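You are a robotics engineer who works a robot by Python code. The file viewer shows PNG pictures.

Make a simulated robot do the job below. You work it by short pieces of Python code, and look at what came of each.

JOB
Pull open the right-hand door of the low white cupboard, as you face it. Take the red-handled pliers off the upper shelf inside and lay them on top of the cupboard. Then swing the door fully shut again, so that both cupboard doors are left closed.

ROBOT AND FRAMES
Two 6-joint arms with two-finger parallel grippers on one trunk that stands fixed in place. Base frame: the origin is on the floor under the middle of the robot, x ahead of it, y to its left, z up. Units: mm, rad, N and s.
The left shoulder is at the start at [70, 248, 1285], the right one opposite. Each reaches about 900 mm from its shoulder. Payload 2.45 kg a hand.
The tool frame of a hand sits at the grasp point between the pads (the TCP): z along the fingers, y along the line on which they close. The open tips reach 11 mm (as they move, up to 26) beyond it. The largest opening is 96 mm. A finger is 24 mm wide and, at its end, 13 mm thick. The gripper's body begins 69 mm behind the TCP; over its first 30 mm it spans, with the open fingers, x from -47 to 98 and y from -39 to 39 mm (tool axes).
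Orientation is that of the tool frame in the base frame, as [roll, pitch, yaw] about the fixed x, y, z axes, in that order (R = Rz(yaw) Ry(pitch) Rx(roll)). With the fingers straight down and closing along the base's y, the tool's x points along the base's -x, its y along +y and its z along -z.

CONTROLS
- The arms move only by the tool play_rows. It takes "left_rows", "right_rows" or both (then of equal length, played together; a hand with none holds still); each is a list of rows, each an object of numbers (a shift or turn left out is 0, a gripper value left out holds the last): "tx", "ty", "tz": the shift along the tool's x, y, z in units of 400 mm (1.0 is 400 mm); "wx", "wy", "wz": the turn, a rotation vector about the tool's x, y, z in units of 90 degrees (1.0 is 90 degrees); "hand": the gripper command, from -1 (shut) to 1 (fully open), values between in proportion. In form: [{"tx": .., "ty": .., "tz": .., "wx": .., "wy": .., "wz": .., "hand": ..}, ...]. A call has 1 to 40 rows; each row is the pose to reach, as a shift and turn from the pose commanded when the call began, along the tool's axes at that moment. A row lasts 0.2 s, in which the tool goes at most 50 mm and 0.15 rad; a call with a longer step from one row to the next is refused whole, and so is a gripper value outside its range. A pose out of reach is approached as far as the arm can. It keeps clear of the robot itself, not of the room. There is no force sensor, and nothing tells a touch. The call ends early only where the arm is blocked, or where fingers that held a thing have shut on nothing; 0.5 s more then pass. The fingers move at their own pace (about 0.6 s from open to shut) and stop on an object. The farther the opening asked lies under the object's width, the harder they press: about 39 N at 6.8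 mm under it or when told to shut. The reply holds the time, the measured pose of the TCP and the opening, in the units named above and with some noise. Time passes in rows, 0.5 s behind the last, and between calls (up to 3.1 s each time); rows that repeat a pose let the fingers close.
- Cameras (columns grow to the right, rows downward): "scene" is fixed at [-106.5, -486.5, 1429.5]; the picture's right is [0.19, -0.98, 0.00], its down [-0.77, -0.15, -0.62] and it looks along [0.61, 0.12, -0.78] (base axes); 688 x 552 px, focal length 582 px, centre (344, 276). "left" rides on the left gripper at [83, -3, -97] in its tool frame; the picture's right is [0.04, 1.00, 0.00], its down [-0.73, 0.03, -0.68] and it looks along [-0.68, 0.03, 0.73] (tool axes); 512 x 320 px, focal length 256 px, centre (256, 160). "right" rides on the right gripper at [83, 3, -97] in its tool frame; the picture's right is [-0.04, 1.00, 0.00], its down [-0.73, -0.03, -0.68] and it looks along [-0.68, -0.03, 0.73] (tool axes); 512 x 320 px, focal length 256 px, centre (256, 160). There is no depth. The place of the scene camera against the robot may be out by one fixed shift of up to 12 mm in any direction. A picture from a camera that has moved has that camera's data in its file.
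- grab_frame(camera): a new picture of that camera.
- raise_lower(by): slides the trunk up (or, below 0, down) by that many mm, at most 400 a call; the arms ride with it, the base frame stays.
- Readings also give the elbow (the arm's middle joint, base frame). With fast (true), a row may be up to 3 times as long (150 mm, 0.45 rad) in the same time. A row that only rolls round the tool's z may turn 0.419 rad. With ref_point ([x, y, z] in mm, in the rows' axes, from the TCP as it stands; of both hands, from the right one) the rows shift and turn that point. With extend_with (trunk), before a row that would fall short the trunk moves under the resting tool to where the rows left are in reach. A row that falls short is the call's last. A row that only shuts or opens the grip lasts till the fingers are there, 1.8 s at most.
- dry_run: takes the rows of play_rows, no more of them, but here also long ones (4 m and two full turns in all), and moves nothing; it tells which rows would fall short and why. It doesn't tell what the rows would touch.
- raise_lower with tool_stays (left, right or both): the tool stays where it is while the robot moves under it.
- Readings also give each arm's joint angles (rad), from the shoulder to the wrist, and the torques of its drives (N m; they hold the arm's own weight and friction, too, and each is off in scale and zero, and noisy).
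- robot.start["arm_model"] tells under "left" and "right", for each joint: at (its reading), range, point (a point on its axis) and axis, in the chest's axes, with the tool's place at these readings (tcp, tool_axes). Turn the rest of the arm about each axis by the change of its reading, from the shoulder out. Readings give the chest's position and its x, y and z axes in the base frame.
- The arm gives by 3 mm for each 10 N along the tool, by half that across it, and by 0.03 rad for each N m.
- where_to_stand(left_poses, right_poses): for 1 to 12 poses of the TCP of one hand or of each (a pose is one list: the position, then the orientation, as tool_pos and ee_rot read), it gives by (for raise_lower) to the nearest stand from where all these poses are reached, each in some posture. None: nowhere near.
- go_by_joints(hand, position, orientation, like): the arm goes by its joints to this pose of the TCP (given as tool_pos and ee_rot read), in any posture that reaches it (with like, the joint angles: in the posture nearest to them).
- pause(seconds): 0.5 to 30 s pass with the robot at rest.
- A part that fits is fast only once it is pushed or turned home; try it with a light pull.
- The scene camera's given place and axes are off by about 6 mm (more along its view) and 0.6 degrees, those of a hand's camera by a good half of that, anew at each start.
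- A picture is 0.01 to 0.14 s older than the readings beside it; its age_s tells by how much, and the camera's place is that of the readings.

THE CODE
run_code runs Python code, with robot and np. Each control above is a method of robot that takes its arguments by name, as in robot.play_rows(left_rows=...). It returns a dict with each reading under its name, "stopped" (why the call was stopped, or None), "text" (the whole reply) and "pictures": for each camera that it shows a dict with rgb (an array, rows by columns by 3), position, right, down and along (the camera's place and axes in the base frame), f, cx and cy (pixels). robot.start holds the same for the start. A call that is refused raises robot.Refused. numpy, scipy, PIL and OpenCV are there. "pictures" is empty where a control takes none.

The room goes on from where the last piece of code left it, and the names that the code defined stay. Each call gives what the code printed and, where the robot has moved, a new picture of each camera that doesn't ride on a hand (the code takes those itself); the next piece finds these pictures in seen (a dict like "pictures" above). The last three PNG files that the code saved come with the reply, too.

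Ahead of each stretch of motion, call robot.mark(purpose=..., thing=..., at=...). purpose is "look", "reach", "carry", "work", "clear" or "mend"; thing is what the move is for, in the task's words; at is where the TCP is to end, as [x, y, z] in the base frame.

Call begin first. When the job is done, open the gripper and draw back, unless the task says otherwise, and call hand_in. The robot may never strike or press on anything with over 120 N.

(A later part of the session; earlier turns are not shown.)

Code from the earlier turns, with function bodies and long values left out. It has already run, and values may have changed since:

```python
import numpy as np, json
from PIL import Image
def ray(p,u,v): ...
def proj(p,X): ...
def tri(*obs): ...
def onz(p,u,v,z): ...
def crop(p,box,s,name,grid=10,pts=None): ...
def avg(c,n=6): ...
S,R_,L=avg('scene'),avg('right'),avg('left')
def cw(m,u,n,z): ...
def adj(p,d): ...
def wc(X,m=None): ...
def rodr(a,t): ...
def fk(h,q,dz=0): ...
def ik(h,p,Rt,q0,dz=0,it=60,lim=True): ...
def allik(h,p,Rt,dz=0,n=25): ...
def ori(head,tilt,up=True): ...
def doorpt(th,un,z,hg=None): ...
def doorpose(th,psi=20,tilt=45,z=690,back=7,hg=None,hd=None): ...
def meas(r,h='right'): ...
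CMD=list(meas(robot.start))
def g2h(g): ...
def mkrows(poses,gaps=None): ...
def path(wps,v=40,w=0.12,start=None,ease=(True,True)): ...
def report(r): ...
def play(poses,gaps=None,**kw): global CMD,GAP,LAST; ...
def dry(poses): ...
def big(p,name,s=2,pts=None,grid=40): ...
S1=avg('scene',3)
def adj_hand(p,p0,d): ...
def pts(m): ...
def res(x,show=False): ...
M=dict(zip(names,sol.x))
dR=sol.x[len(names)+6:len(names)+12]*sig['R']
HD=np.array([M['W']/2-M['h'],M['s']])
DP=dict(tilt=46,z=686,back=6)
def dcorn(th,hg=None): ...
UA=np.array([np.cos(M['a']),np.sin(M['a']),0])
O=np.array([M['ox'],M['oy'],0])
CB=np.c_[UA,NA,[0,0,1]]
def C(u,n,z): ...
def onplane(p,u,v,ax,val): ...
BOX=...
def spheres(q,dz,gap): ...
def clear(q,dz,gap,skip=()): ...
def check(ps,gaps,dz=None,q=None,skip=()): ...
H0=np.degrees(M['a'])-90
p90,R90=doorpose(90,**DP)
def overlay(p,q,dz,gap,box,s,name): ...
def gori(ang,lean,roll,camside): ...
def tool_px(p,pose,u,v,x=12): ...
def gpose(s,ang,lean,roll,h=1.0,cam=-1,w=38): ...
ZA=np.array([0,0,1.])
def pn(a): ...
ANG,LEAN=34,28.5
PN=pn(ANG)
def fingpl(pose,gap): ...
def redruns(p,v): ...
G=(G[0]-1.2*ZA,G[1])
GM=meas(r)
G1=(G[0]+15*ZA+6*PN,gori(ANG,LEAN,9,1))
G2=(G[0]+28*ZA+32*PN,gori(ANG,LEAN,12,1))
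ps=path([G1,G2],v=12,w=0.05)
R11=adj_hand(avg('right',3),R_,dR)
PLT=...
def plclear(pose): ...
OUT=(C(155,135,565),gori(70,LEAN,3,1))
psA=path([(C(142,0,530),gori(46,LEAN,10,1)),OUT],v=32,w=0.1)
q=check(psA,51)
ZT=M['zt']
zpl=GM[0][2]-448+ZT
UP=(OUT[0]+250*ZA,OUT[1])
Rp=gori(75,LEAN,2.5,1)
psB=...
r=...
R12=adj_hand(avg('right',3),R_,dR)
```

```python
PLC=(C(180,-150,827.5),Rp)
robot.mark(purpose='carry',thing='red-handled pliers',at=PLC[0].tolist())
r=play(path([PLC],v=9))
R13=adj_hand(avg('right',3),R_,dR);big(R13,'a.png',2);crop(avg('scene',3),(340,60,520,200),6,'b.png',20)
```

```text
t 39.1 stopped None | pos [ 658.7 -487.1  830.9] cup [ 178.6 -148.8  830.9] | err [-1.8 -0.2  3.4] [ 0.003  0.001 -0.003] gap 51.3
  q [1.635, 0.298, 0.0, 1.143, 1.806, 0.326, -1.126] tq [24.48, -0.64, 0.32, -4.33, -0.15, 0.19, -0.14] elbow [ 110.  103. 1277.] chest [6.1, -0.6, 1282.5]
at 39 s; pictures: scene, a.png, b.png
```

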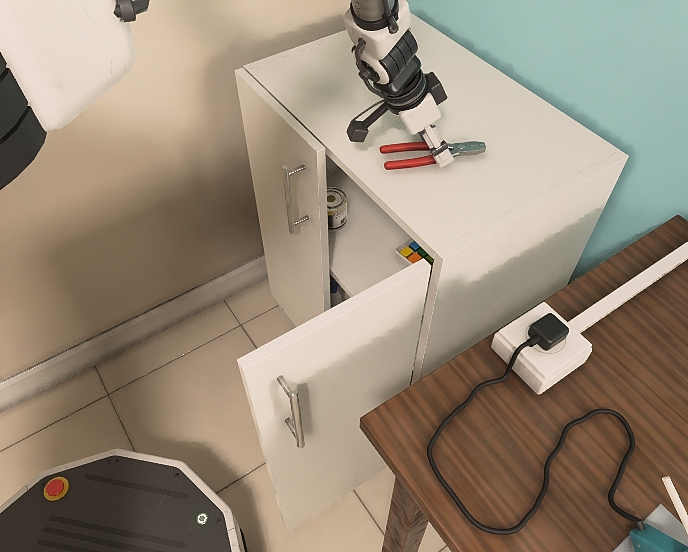

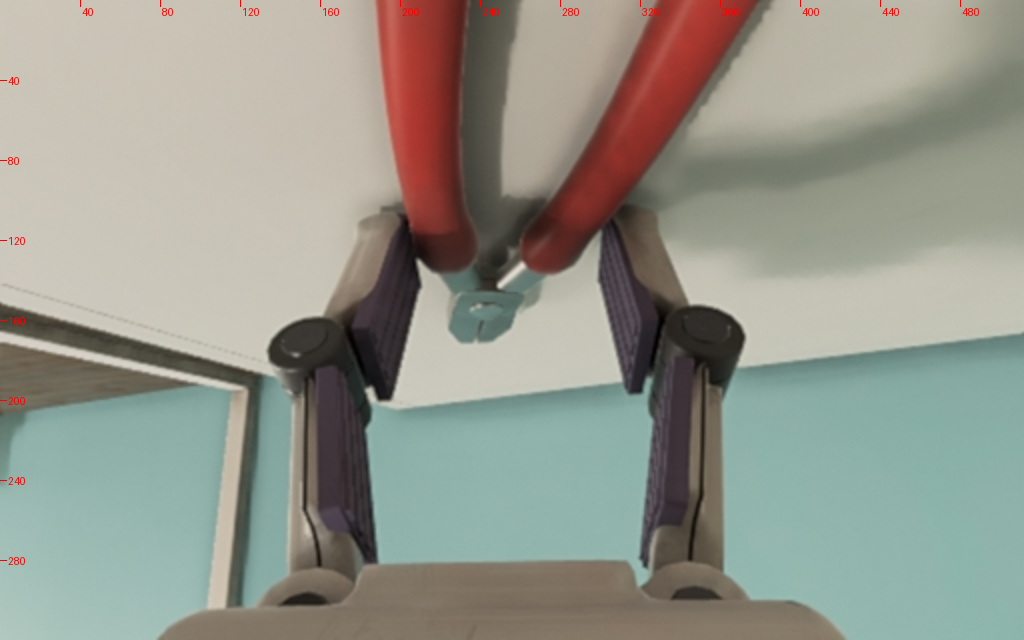

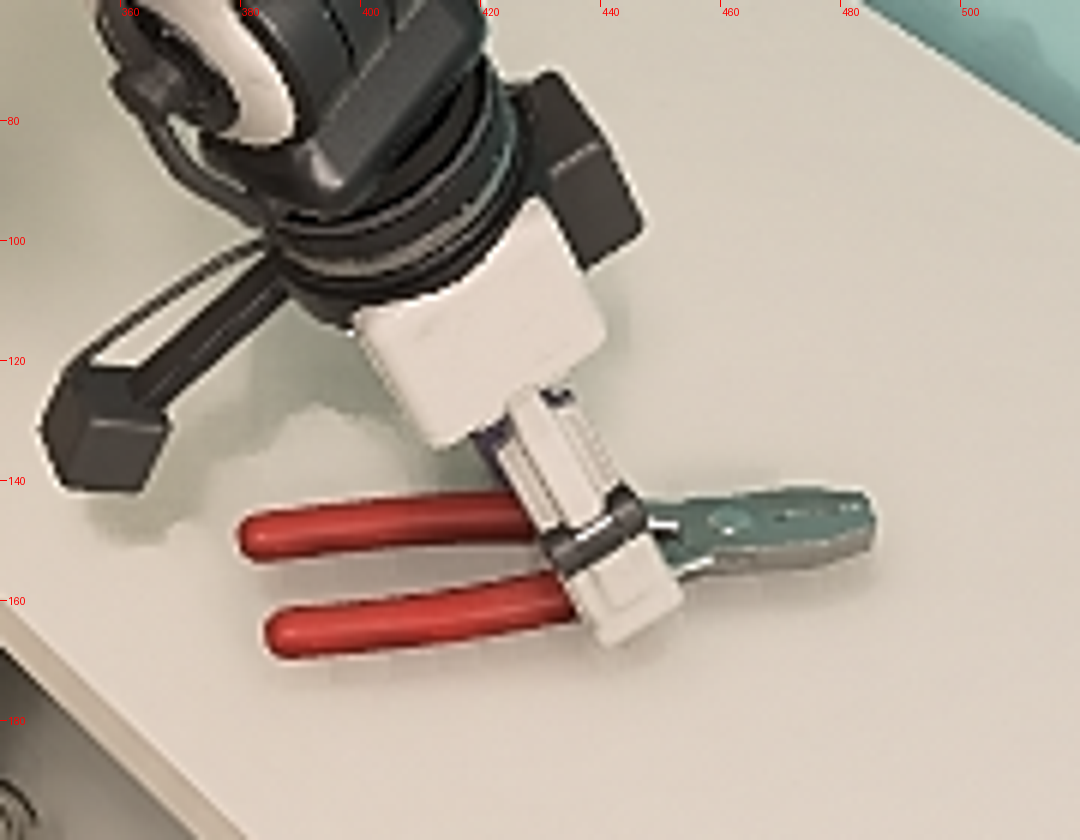

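```python
lift=(C(172,-120,885),ori(H0-8,60,False))
ps1=[PLC]+path([(C(180,-148,850),Rp),lift],v=30,ease=(True,False))
wps=[(C(110,40,895),ori(H0+12,60,False)),(C(15,170,876),ori(H0+33,58,False)),(C(-60,215,850),ori(H0+50,54,False)),(C(-86,250,800),ori(H0+62,50,False)),(p90-62*R90[:,2],R90)]
ps2=path(wps,start=lift,ease=(False,True));g2=list(np.interp(np.arange(len(ps2)),[0,4],[66,34]))
q=check(ps1,70);check(ps2,g2,q=q);d=dry(ps1+ps2)
if 'every row' in d['text']:
    robot.mark(purpose='clear',thing='red-handled pliers',at=lift[0].tolist())
    r=play(ps1,[70]*len(ps1))
    if not r['stopped']:
        robot.mark(purpose='reach',thing='handle of the right-hand cupboard door',at=p90.tolist())
        r=play(ps2,g2)
    R14=adj_hand(avg('right',3),R_,dR);big(R14,'a.png',2,[doorpt(90,HD,z) for z in (640,686,752)]+dcorn(90))
```

```text
True [ 1.61  0.29  1.09  1.9   0.33 -1.21] [ 180. -150.  828.] [(4, 'top', 'fing'), (98, 'ldoor', 'cam')]
True [ 1.63  0.3   1.12  1.88  0.33 -1.2 ] [ 180. -150.  836.] [(13, 'top', 'fing'), (104, 'ldoor', 'cam')]
True [ 1.68  0.3   1.18  1.83  0.34 -1.17] [ 180. -147.  853.] [(30, 'top', 'fing'), (116, 'ldoor', 'cam')]
True [ 1.75  0.31  1.29  1.63  0.35 -1.04] [ 177. -136.  872.] [(49, 'top', 'fing'), (124, 'rside', 'fing')]
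True [ 1.82  0.31  1.41  1.41  0.37 -0.88] [ 172. -120.  885.] [(63, 'top', 'fing'), (125, 'rside', 'fing')]
True [ 1.88  0.33  1.6   1.03  0.4  -0.56] [162. -83. 890.] [(67, 'top', 'fing'), (121, 'rside', 'fing')]
True [ 1.92  0.34  1.77  0.74  0.48 -0.35] [150. -46. 893.] [(69, 'top', 'fing'), (116, 'rside', 'fing')]
True [ 1.94  0.36  1.93  0.54  0.58 -0.22] [136. -10. 894.] [(70, 'top', 'fing'), (109, 'rside', 'fing')]
True [ 1.95  0.4   2.06  0.39  0.7  -0.17] [119.  25. 895.] [(79, 'top', 'fing'), (100, 'door', 'fing')]
True [ 1.94  0.45  2.19  0.26  0.83 -0.17] [ 99.  58. 894.] [(89, 'door', 'fing'), (94, 'top', 'fing')]
True [ 1.91  0.52  2.29  0.15  0.96 -0.21] [ 77.  91. 891.] [(76, 'door', 'fing'), (112, 'top', 'fing')]
True [ 1.85  0.6   2.38  0.03  1.1  -0.28] [ 55. 122. 887.] [(64, 'door', 'fing'), (133, 'top', 'fing')]
True [ 1.77  0.7   2.44 -0.11  1.22 -0.39] [ 31. 152. 880.] [(55, 'door', 'fing'), (141, 'handle', 'fing')]
True [ 1.68  0.86  2.48 -0.29  1.3  -0.56] [  4. 179. 873.] [(49, 'door', 'fing'), (111, 'handle', 'fing')]
True [ 1.62  1.09  2.46 -0.49  1.23 -0.8 ] [-28. 196. 865.] [(41, 'door', 'fing'), (92, 'handle', 'fing')]
True [ 1.58  1.29  2.41 -0.68  1.1  -0.95] [-55. 211. 853.] [(43, 'door', 'fing'), (76, 'handle', 'fing')]
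True [ 1.42  1.22  2.34 -0.88  1.16 -0.87] [-73. 229. 835.] [(45, 'door', 'fing'), (57, 'handle', 'fing')]
True [ 1.2   1.02  2.21 -1.    1.35 -0.74] [-85. 248. 805.] [(34, 'handle', 'fing'), (41, 'table', 'fing')]
True [ 1.03  0.84  2.07 -1.01  1.5  -0.64] [-88. 260. 768.] [(18, 'handle', 'fing'), (33, 'table', 'fing')]
True [ 0.95  0.74  1.97 -0.99  1.56 -0.58] [-86. 266. 743.] [(22, 'handle', 'fing'), (30, 'table', 'knuck')]
True [ 0.92  0.7   1.92 -0.98  1.58 -0.56] [-84. 268. 731.] [(23, 'handle', 'fing'), (29, 'table', 'knuck')]
every row is in reach
t 41.0 stopped None | pos [ 631.5 -471.1  886.8] cup [ 170.7 -118.3  886.8] | err [-2.1  0.3  1.8] [ 0.001 -0.     0.003] gap 70.2
  q [1.836, 0.321, 0.0, 1.454, 1.339, 0.377, -0.815] tq [23.7, -2.14, 0.35, -3.4, -0.09, 0.46, -0.06] elbow [  98.  105. 1348.] chest [6.2, -0.5, 1282.5]
t 45.5 stopped None | pos [ 177.3 -379.4  731.7] cup [-84.9 268.2 731.7] | err [-0.4 -0.6  1.1] [0.    0.    0.003] gap 34.6
  q [0.906, 0.698, 0.0, 1.922, -0.979, 1.59, -0.565] tq [6.88, 7.18, 0.36, 4.51, -0.4, 0.61, -0.02] elbow [ -92.  120. 1084.] chest [4.0, -0.7, 1283.9]
at 46 s; pictures: scene, a.png
```

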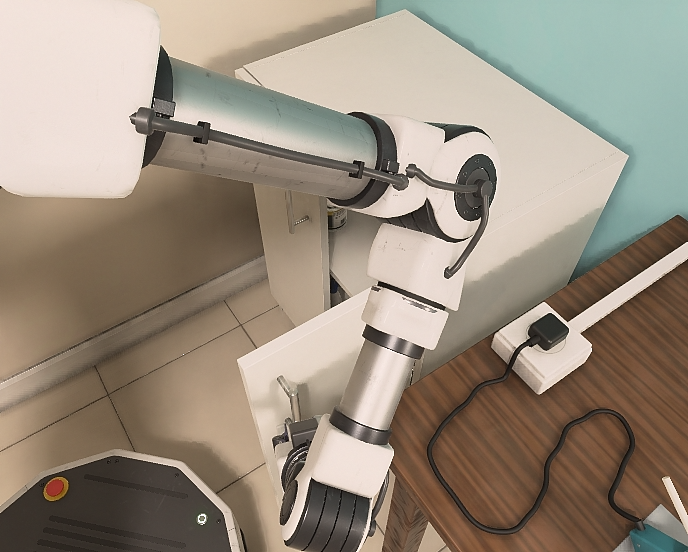

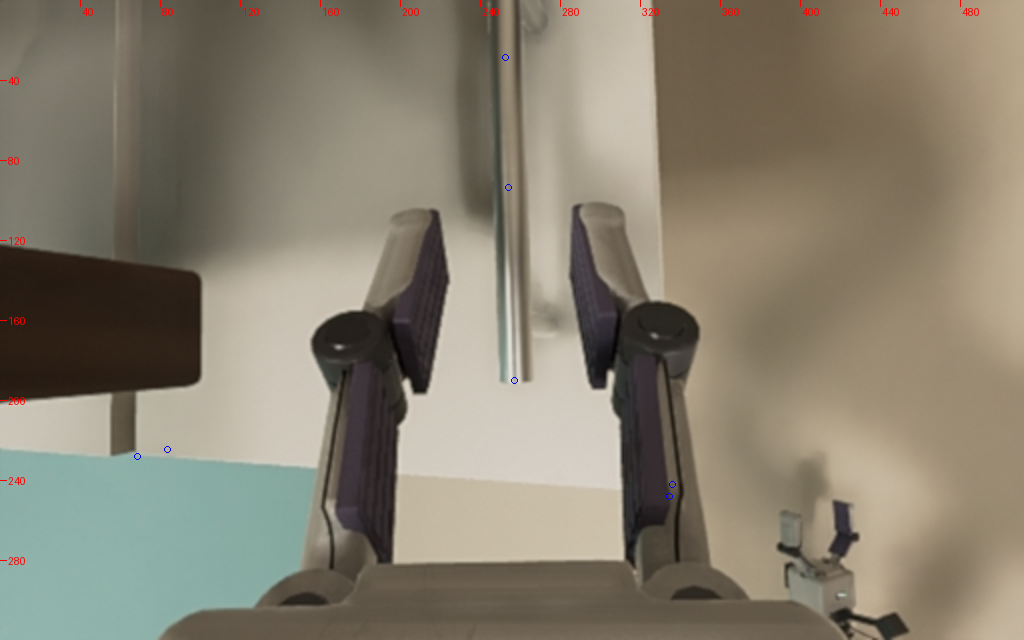

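```python
robot.mark(purpose='reach',thing='handle of the right-hand cupboard door',at=p90.tolist())
ps=path([(p90,R90)],v=30)
r=play(ps+[ps[-1]],[34]*len(ps)+[0])
if not r['stopped'] and 9<r['right_finger_gap']<15:
    ps=[doorpose(t,**DP) for t in (87.5,83,76.5,70,63.5,57,50.5,44,37.5,31,24.5,18,12.5,8,4.5,2,0.5,-0.4)]
    d=dry(ps)
    if 'every row' in d['text']:
        robot.mark(purpose='work',thing='swing the right-hand cupboard door shut',at=ps[-1][0].tolist())
        r=play(ps)
R15=avg('right',2);S15=avg('scene',4);big(R15,'a.png');crop(S15,(200,120,460,300),5,'b.png',20)
```

```text
t 47.2 stopped None | pos [ 215.8 -360.6  688.1] cup [-44.4 254.2 688.1] | err [-0.9 -0.1  2.1] [ 0.003 -0.001  0.002] gap 11.9
  q [0.895, 0.538, 0.0, 1.791, -0.829, 1.555, -0.438] tq [8.57, 6.47, 0.33, 4.15, -0.08, 0.97, -0.06] elbow [ -41.  137. 1062.] chest [4.1, -0.4, 1283.9]
every row is in reach
t 51.1 stopped None | pos [ 575.1 -298.3  687.5] cup [253.3  43.6 687.5] | err [-1.6  0.8  1.5] [-0.001  0.002 -0.006] gap 11.9
  q [1.237, -0.145, 0.0, 1.0, 1.527, 0.777, -0.347] tq [24.4, -3.51, 0.28, -3.67, -0.69, -0.07, -0.13] elbow [ 212.  231. 1134.] chest [4.8, -1.7, 1284.1]
at 51 s; pictures: scene, a.png, b.png
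```

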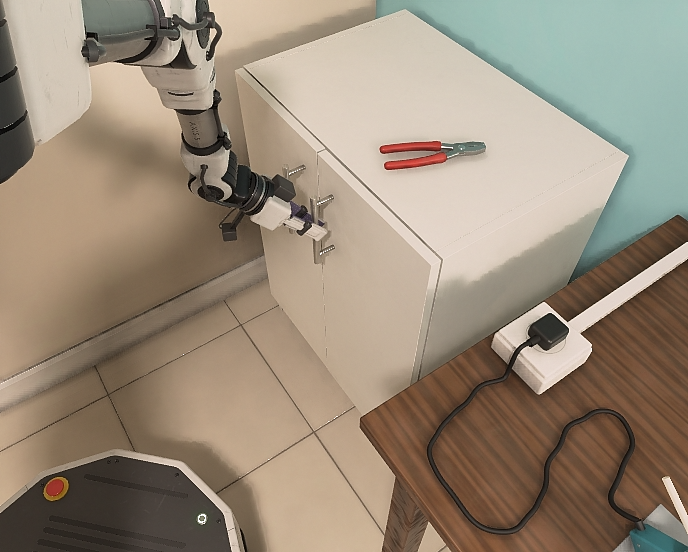

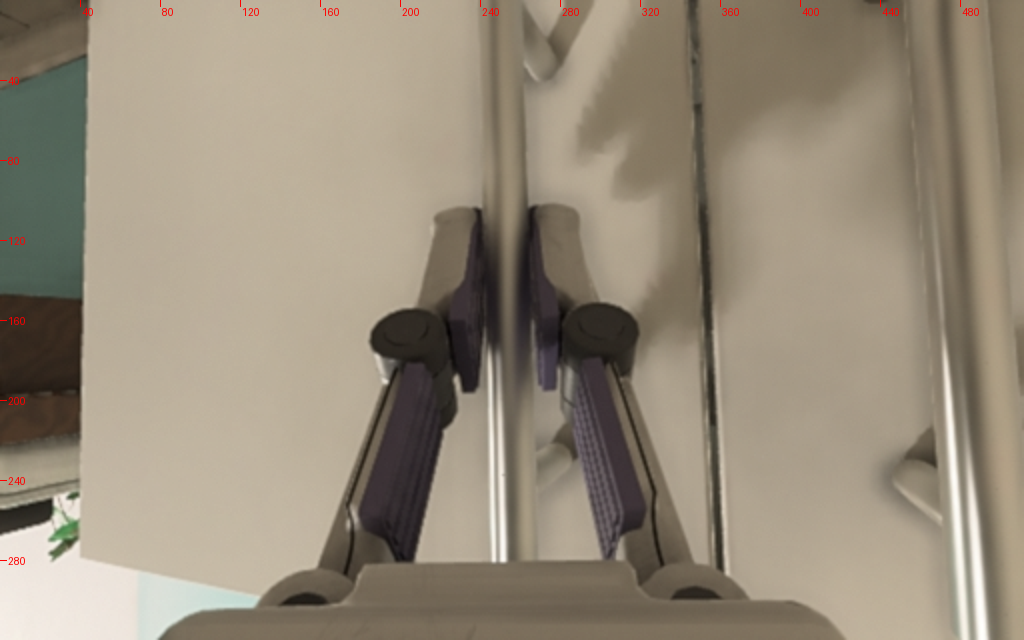

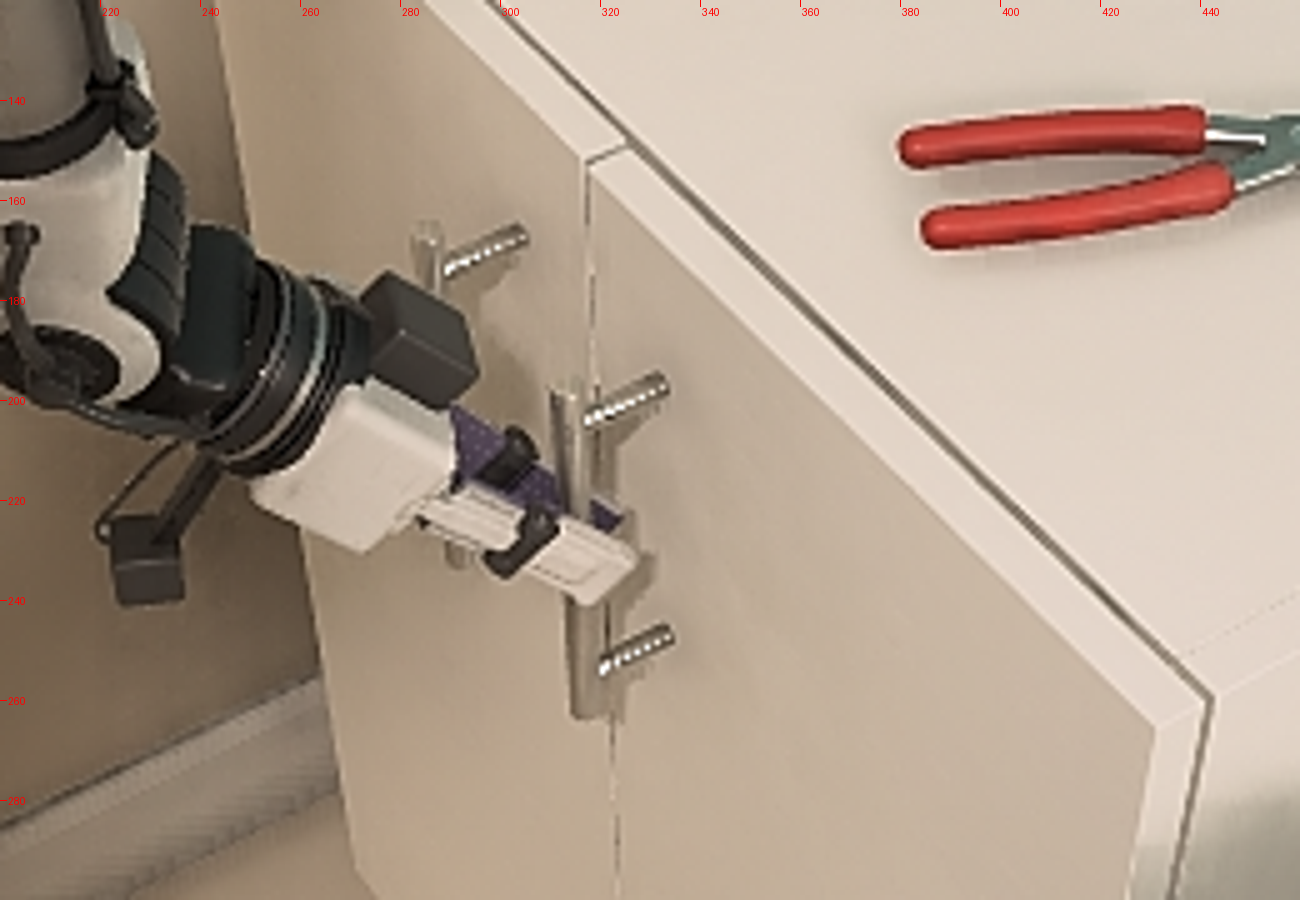

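```python
pc,Rc=doorpose(-0.9,**DP)
robot.mark(purpose='work',thing='swing the right-hand cupboard door shut',at=pc.tolist())
r=play([(pc,Rc)])
end=(pc-150*Rc[:,2]-20*UA,Rc)
ps=[(pc,Rc)]+path([(pc-70*Rc[:,2],Rc),end],v=35)
gs=[32 if np.linalg.norm(a[0]-pc)<85 else 96 for a in ps];check(ps,gs,skip=('door','handle'));d=dry(ps)
if 'every row' in d['text']:
    robot.mark(purpose='clear',thing='handle of the right-hand cupboard door',at=end[0].tolist())
    r=play(ps,gs)
S16=avg('scene',6)
crop(S1,(280,130,360,270),7,'a.png',20);crop(S16,(280,130,360,270),7,'b.png',20)
a,b=Image.open('a.png'),Image.open('b.png');c=Image.new('RGB',(a.width*2,a.height));c.paste(a,(0,0));c.paste(b,(a.width,0));c.save('a.png')
big(avg('right',2),'b.png')
```

```text
t 51.6 stopped None | pos [ 575.4 -298.4  687.5] cup [253.5  43.4 687.5] | err [-3.1  2.1  1.5] [ 0.001  0.002 -0.003] gap 11.9
  q [1.236, -0.143, 0.0, 0.991, 1.538, 0.773, -0.358] tq [26.78, -1.88, 0.21, -6.1, -1.17, 0.27, 0.03] elbow [ 212.  232. 1131.] chest [3.5, -0.1, 1283.3]
True [ 1.22 -0.14  0.95  1.55  0.77 -0.39] [254.  40. 686.] [(27, 'ldoor', 'fing'), (33, 'lhandle', 'link')]
True [ 1.25 -0.15  1.    1.55  0.78 -0.37] [258.  47. 694.] [(28, 'ldoor', 'fing'), (32, 'lhandle', 'knuck')]
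True [ 1.3  -0.19  1.09  1.55  0.79 -0.32] [265.  62. 710.] [(31, 'lhandle', 'knuck'), (35, 'ldoor', 'fing')]
True [ 1.37 -0.23  1.2   1.55  0.79 -0.26] [270.  80. 731.] [(38, 'lhandle', 'knuck'), (50, 'ldoor', 'fing')]
True [ 1.44 -0.28  1.31  1.56  0.79 -0.2 ] [274.  99. 752.] [(25, 'lhandle', 'fing'), (65, 'ldoor', 'fing')]
True [ 1.5  -0.33  1.41  1.57  0.79 -0.14] [274. 118. 773.] [(46, 'lhandle', 'fing'), (84, 'ldoor', 'fing')]
True [ 1.55 -0.37  1.48  1.58  0.78 -0.1 ] [272. 131. 787.] [(64, 'lhandle', 'fing'), (97, 'ldoor', 'fing')]
True [ 1.57 -0.38  1.51  1.59  0.77 -0.08] [271. 137. 794.] [(73, 'lhandle', 'fing'), (103, 'ldoor', 'fing')]
every row is in reach
t 54.6 stopped None | pos [ 519.6 -219.4  795.7] cup [270.1 138.7 795.7] | err [-2.1  0.2  1.8] [-0.002 -0.003  0.004] gap 95.7
  q [1.576, -0.394, 0.0, 1.543, 1.566, 0.77, -0.038] tq [20.53, 0.77, 0.26, -0.43, -0.11, 0.87, -0.01] elbow [ 280.  292. 1255.] chest [5.3, 0.3, 1284.8]
at 55 s; pictures: scene, a.png, b.png
```

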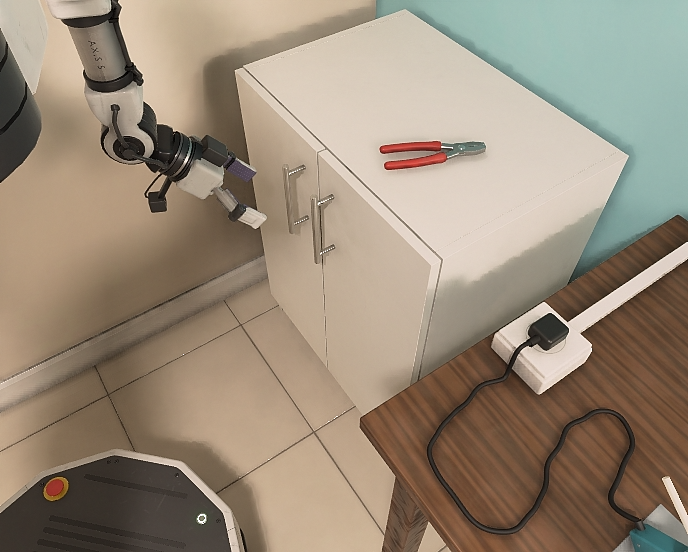

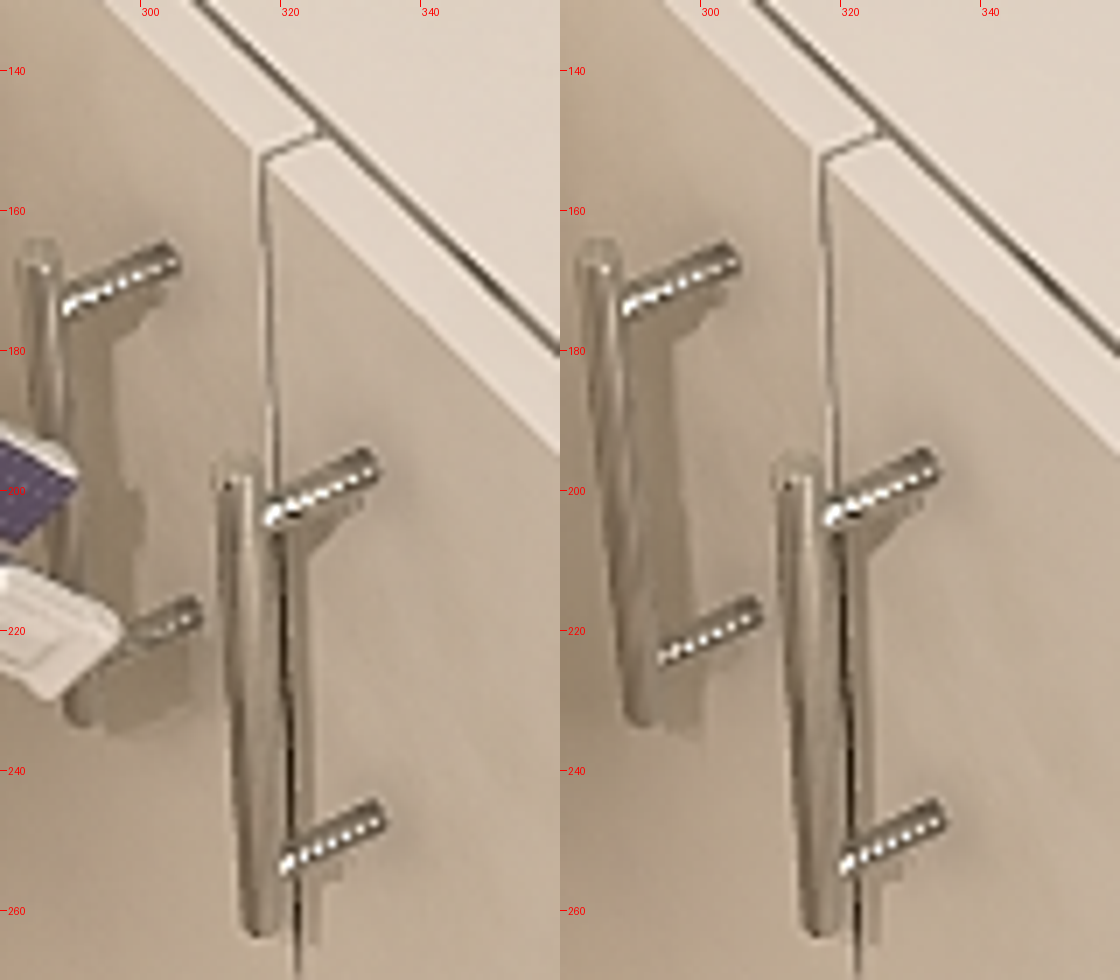

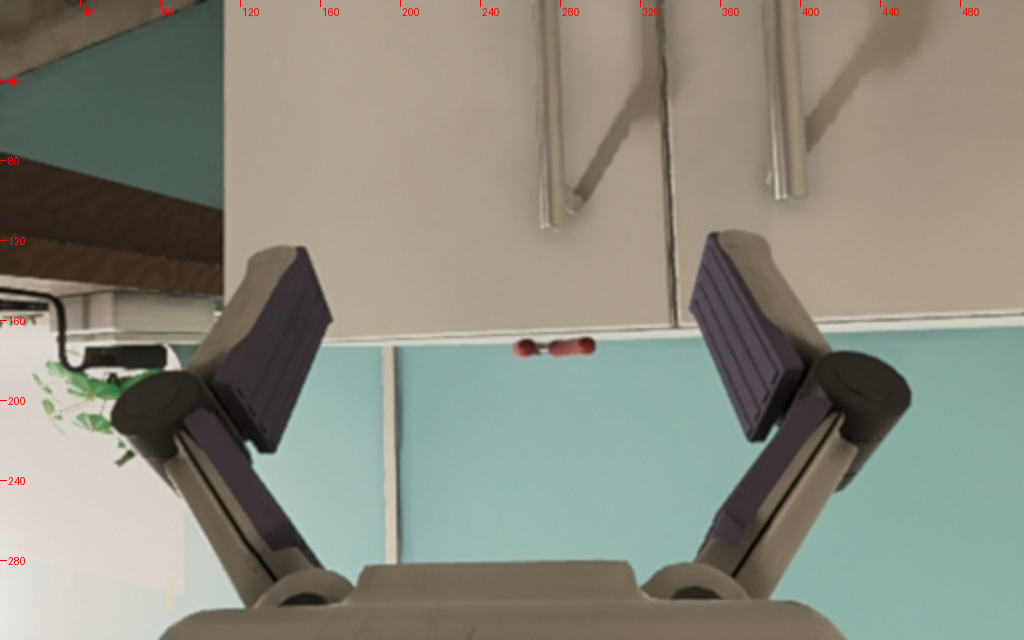

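Request:
hand_in()

```text
Handed in.
```

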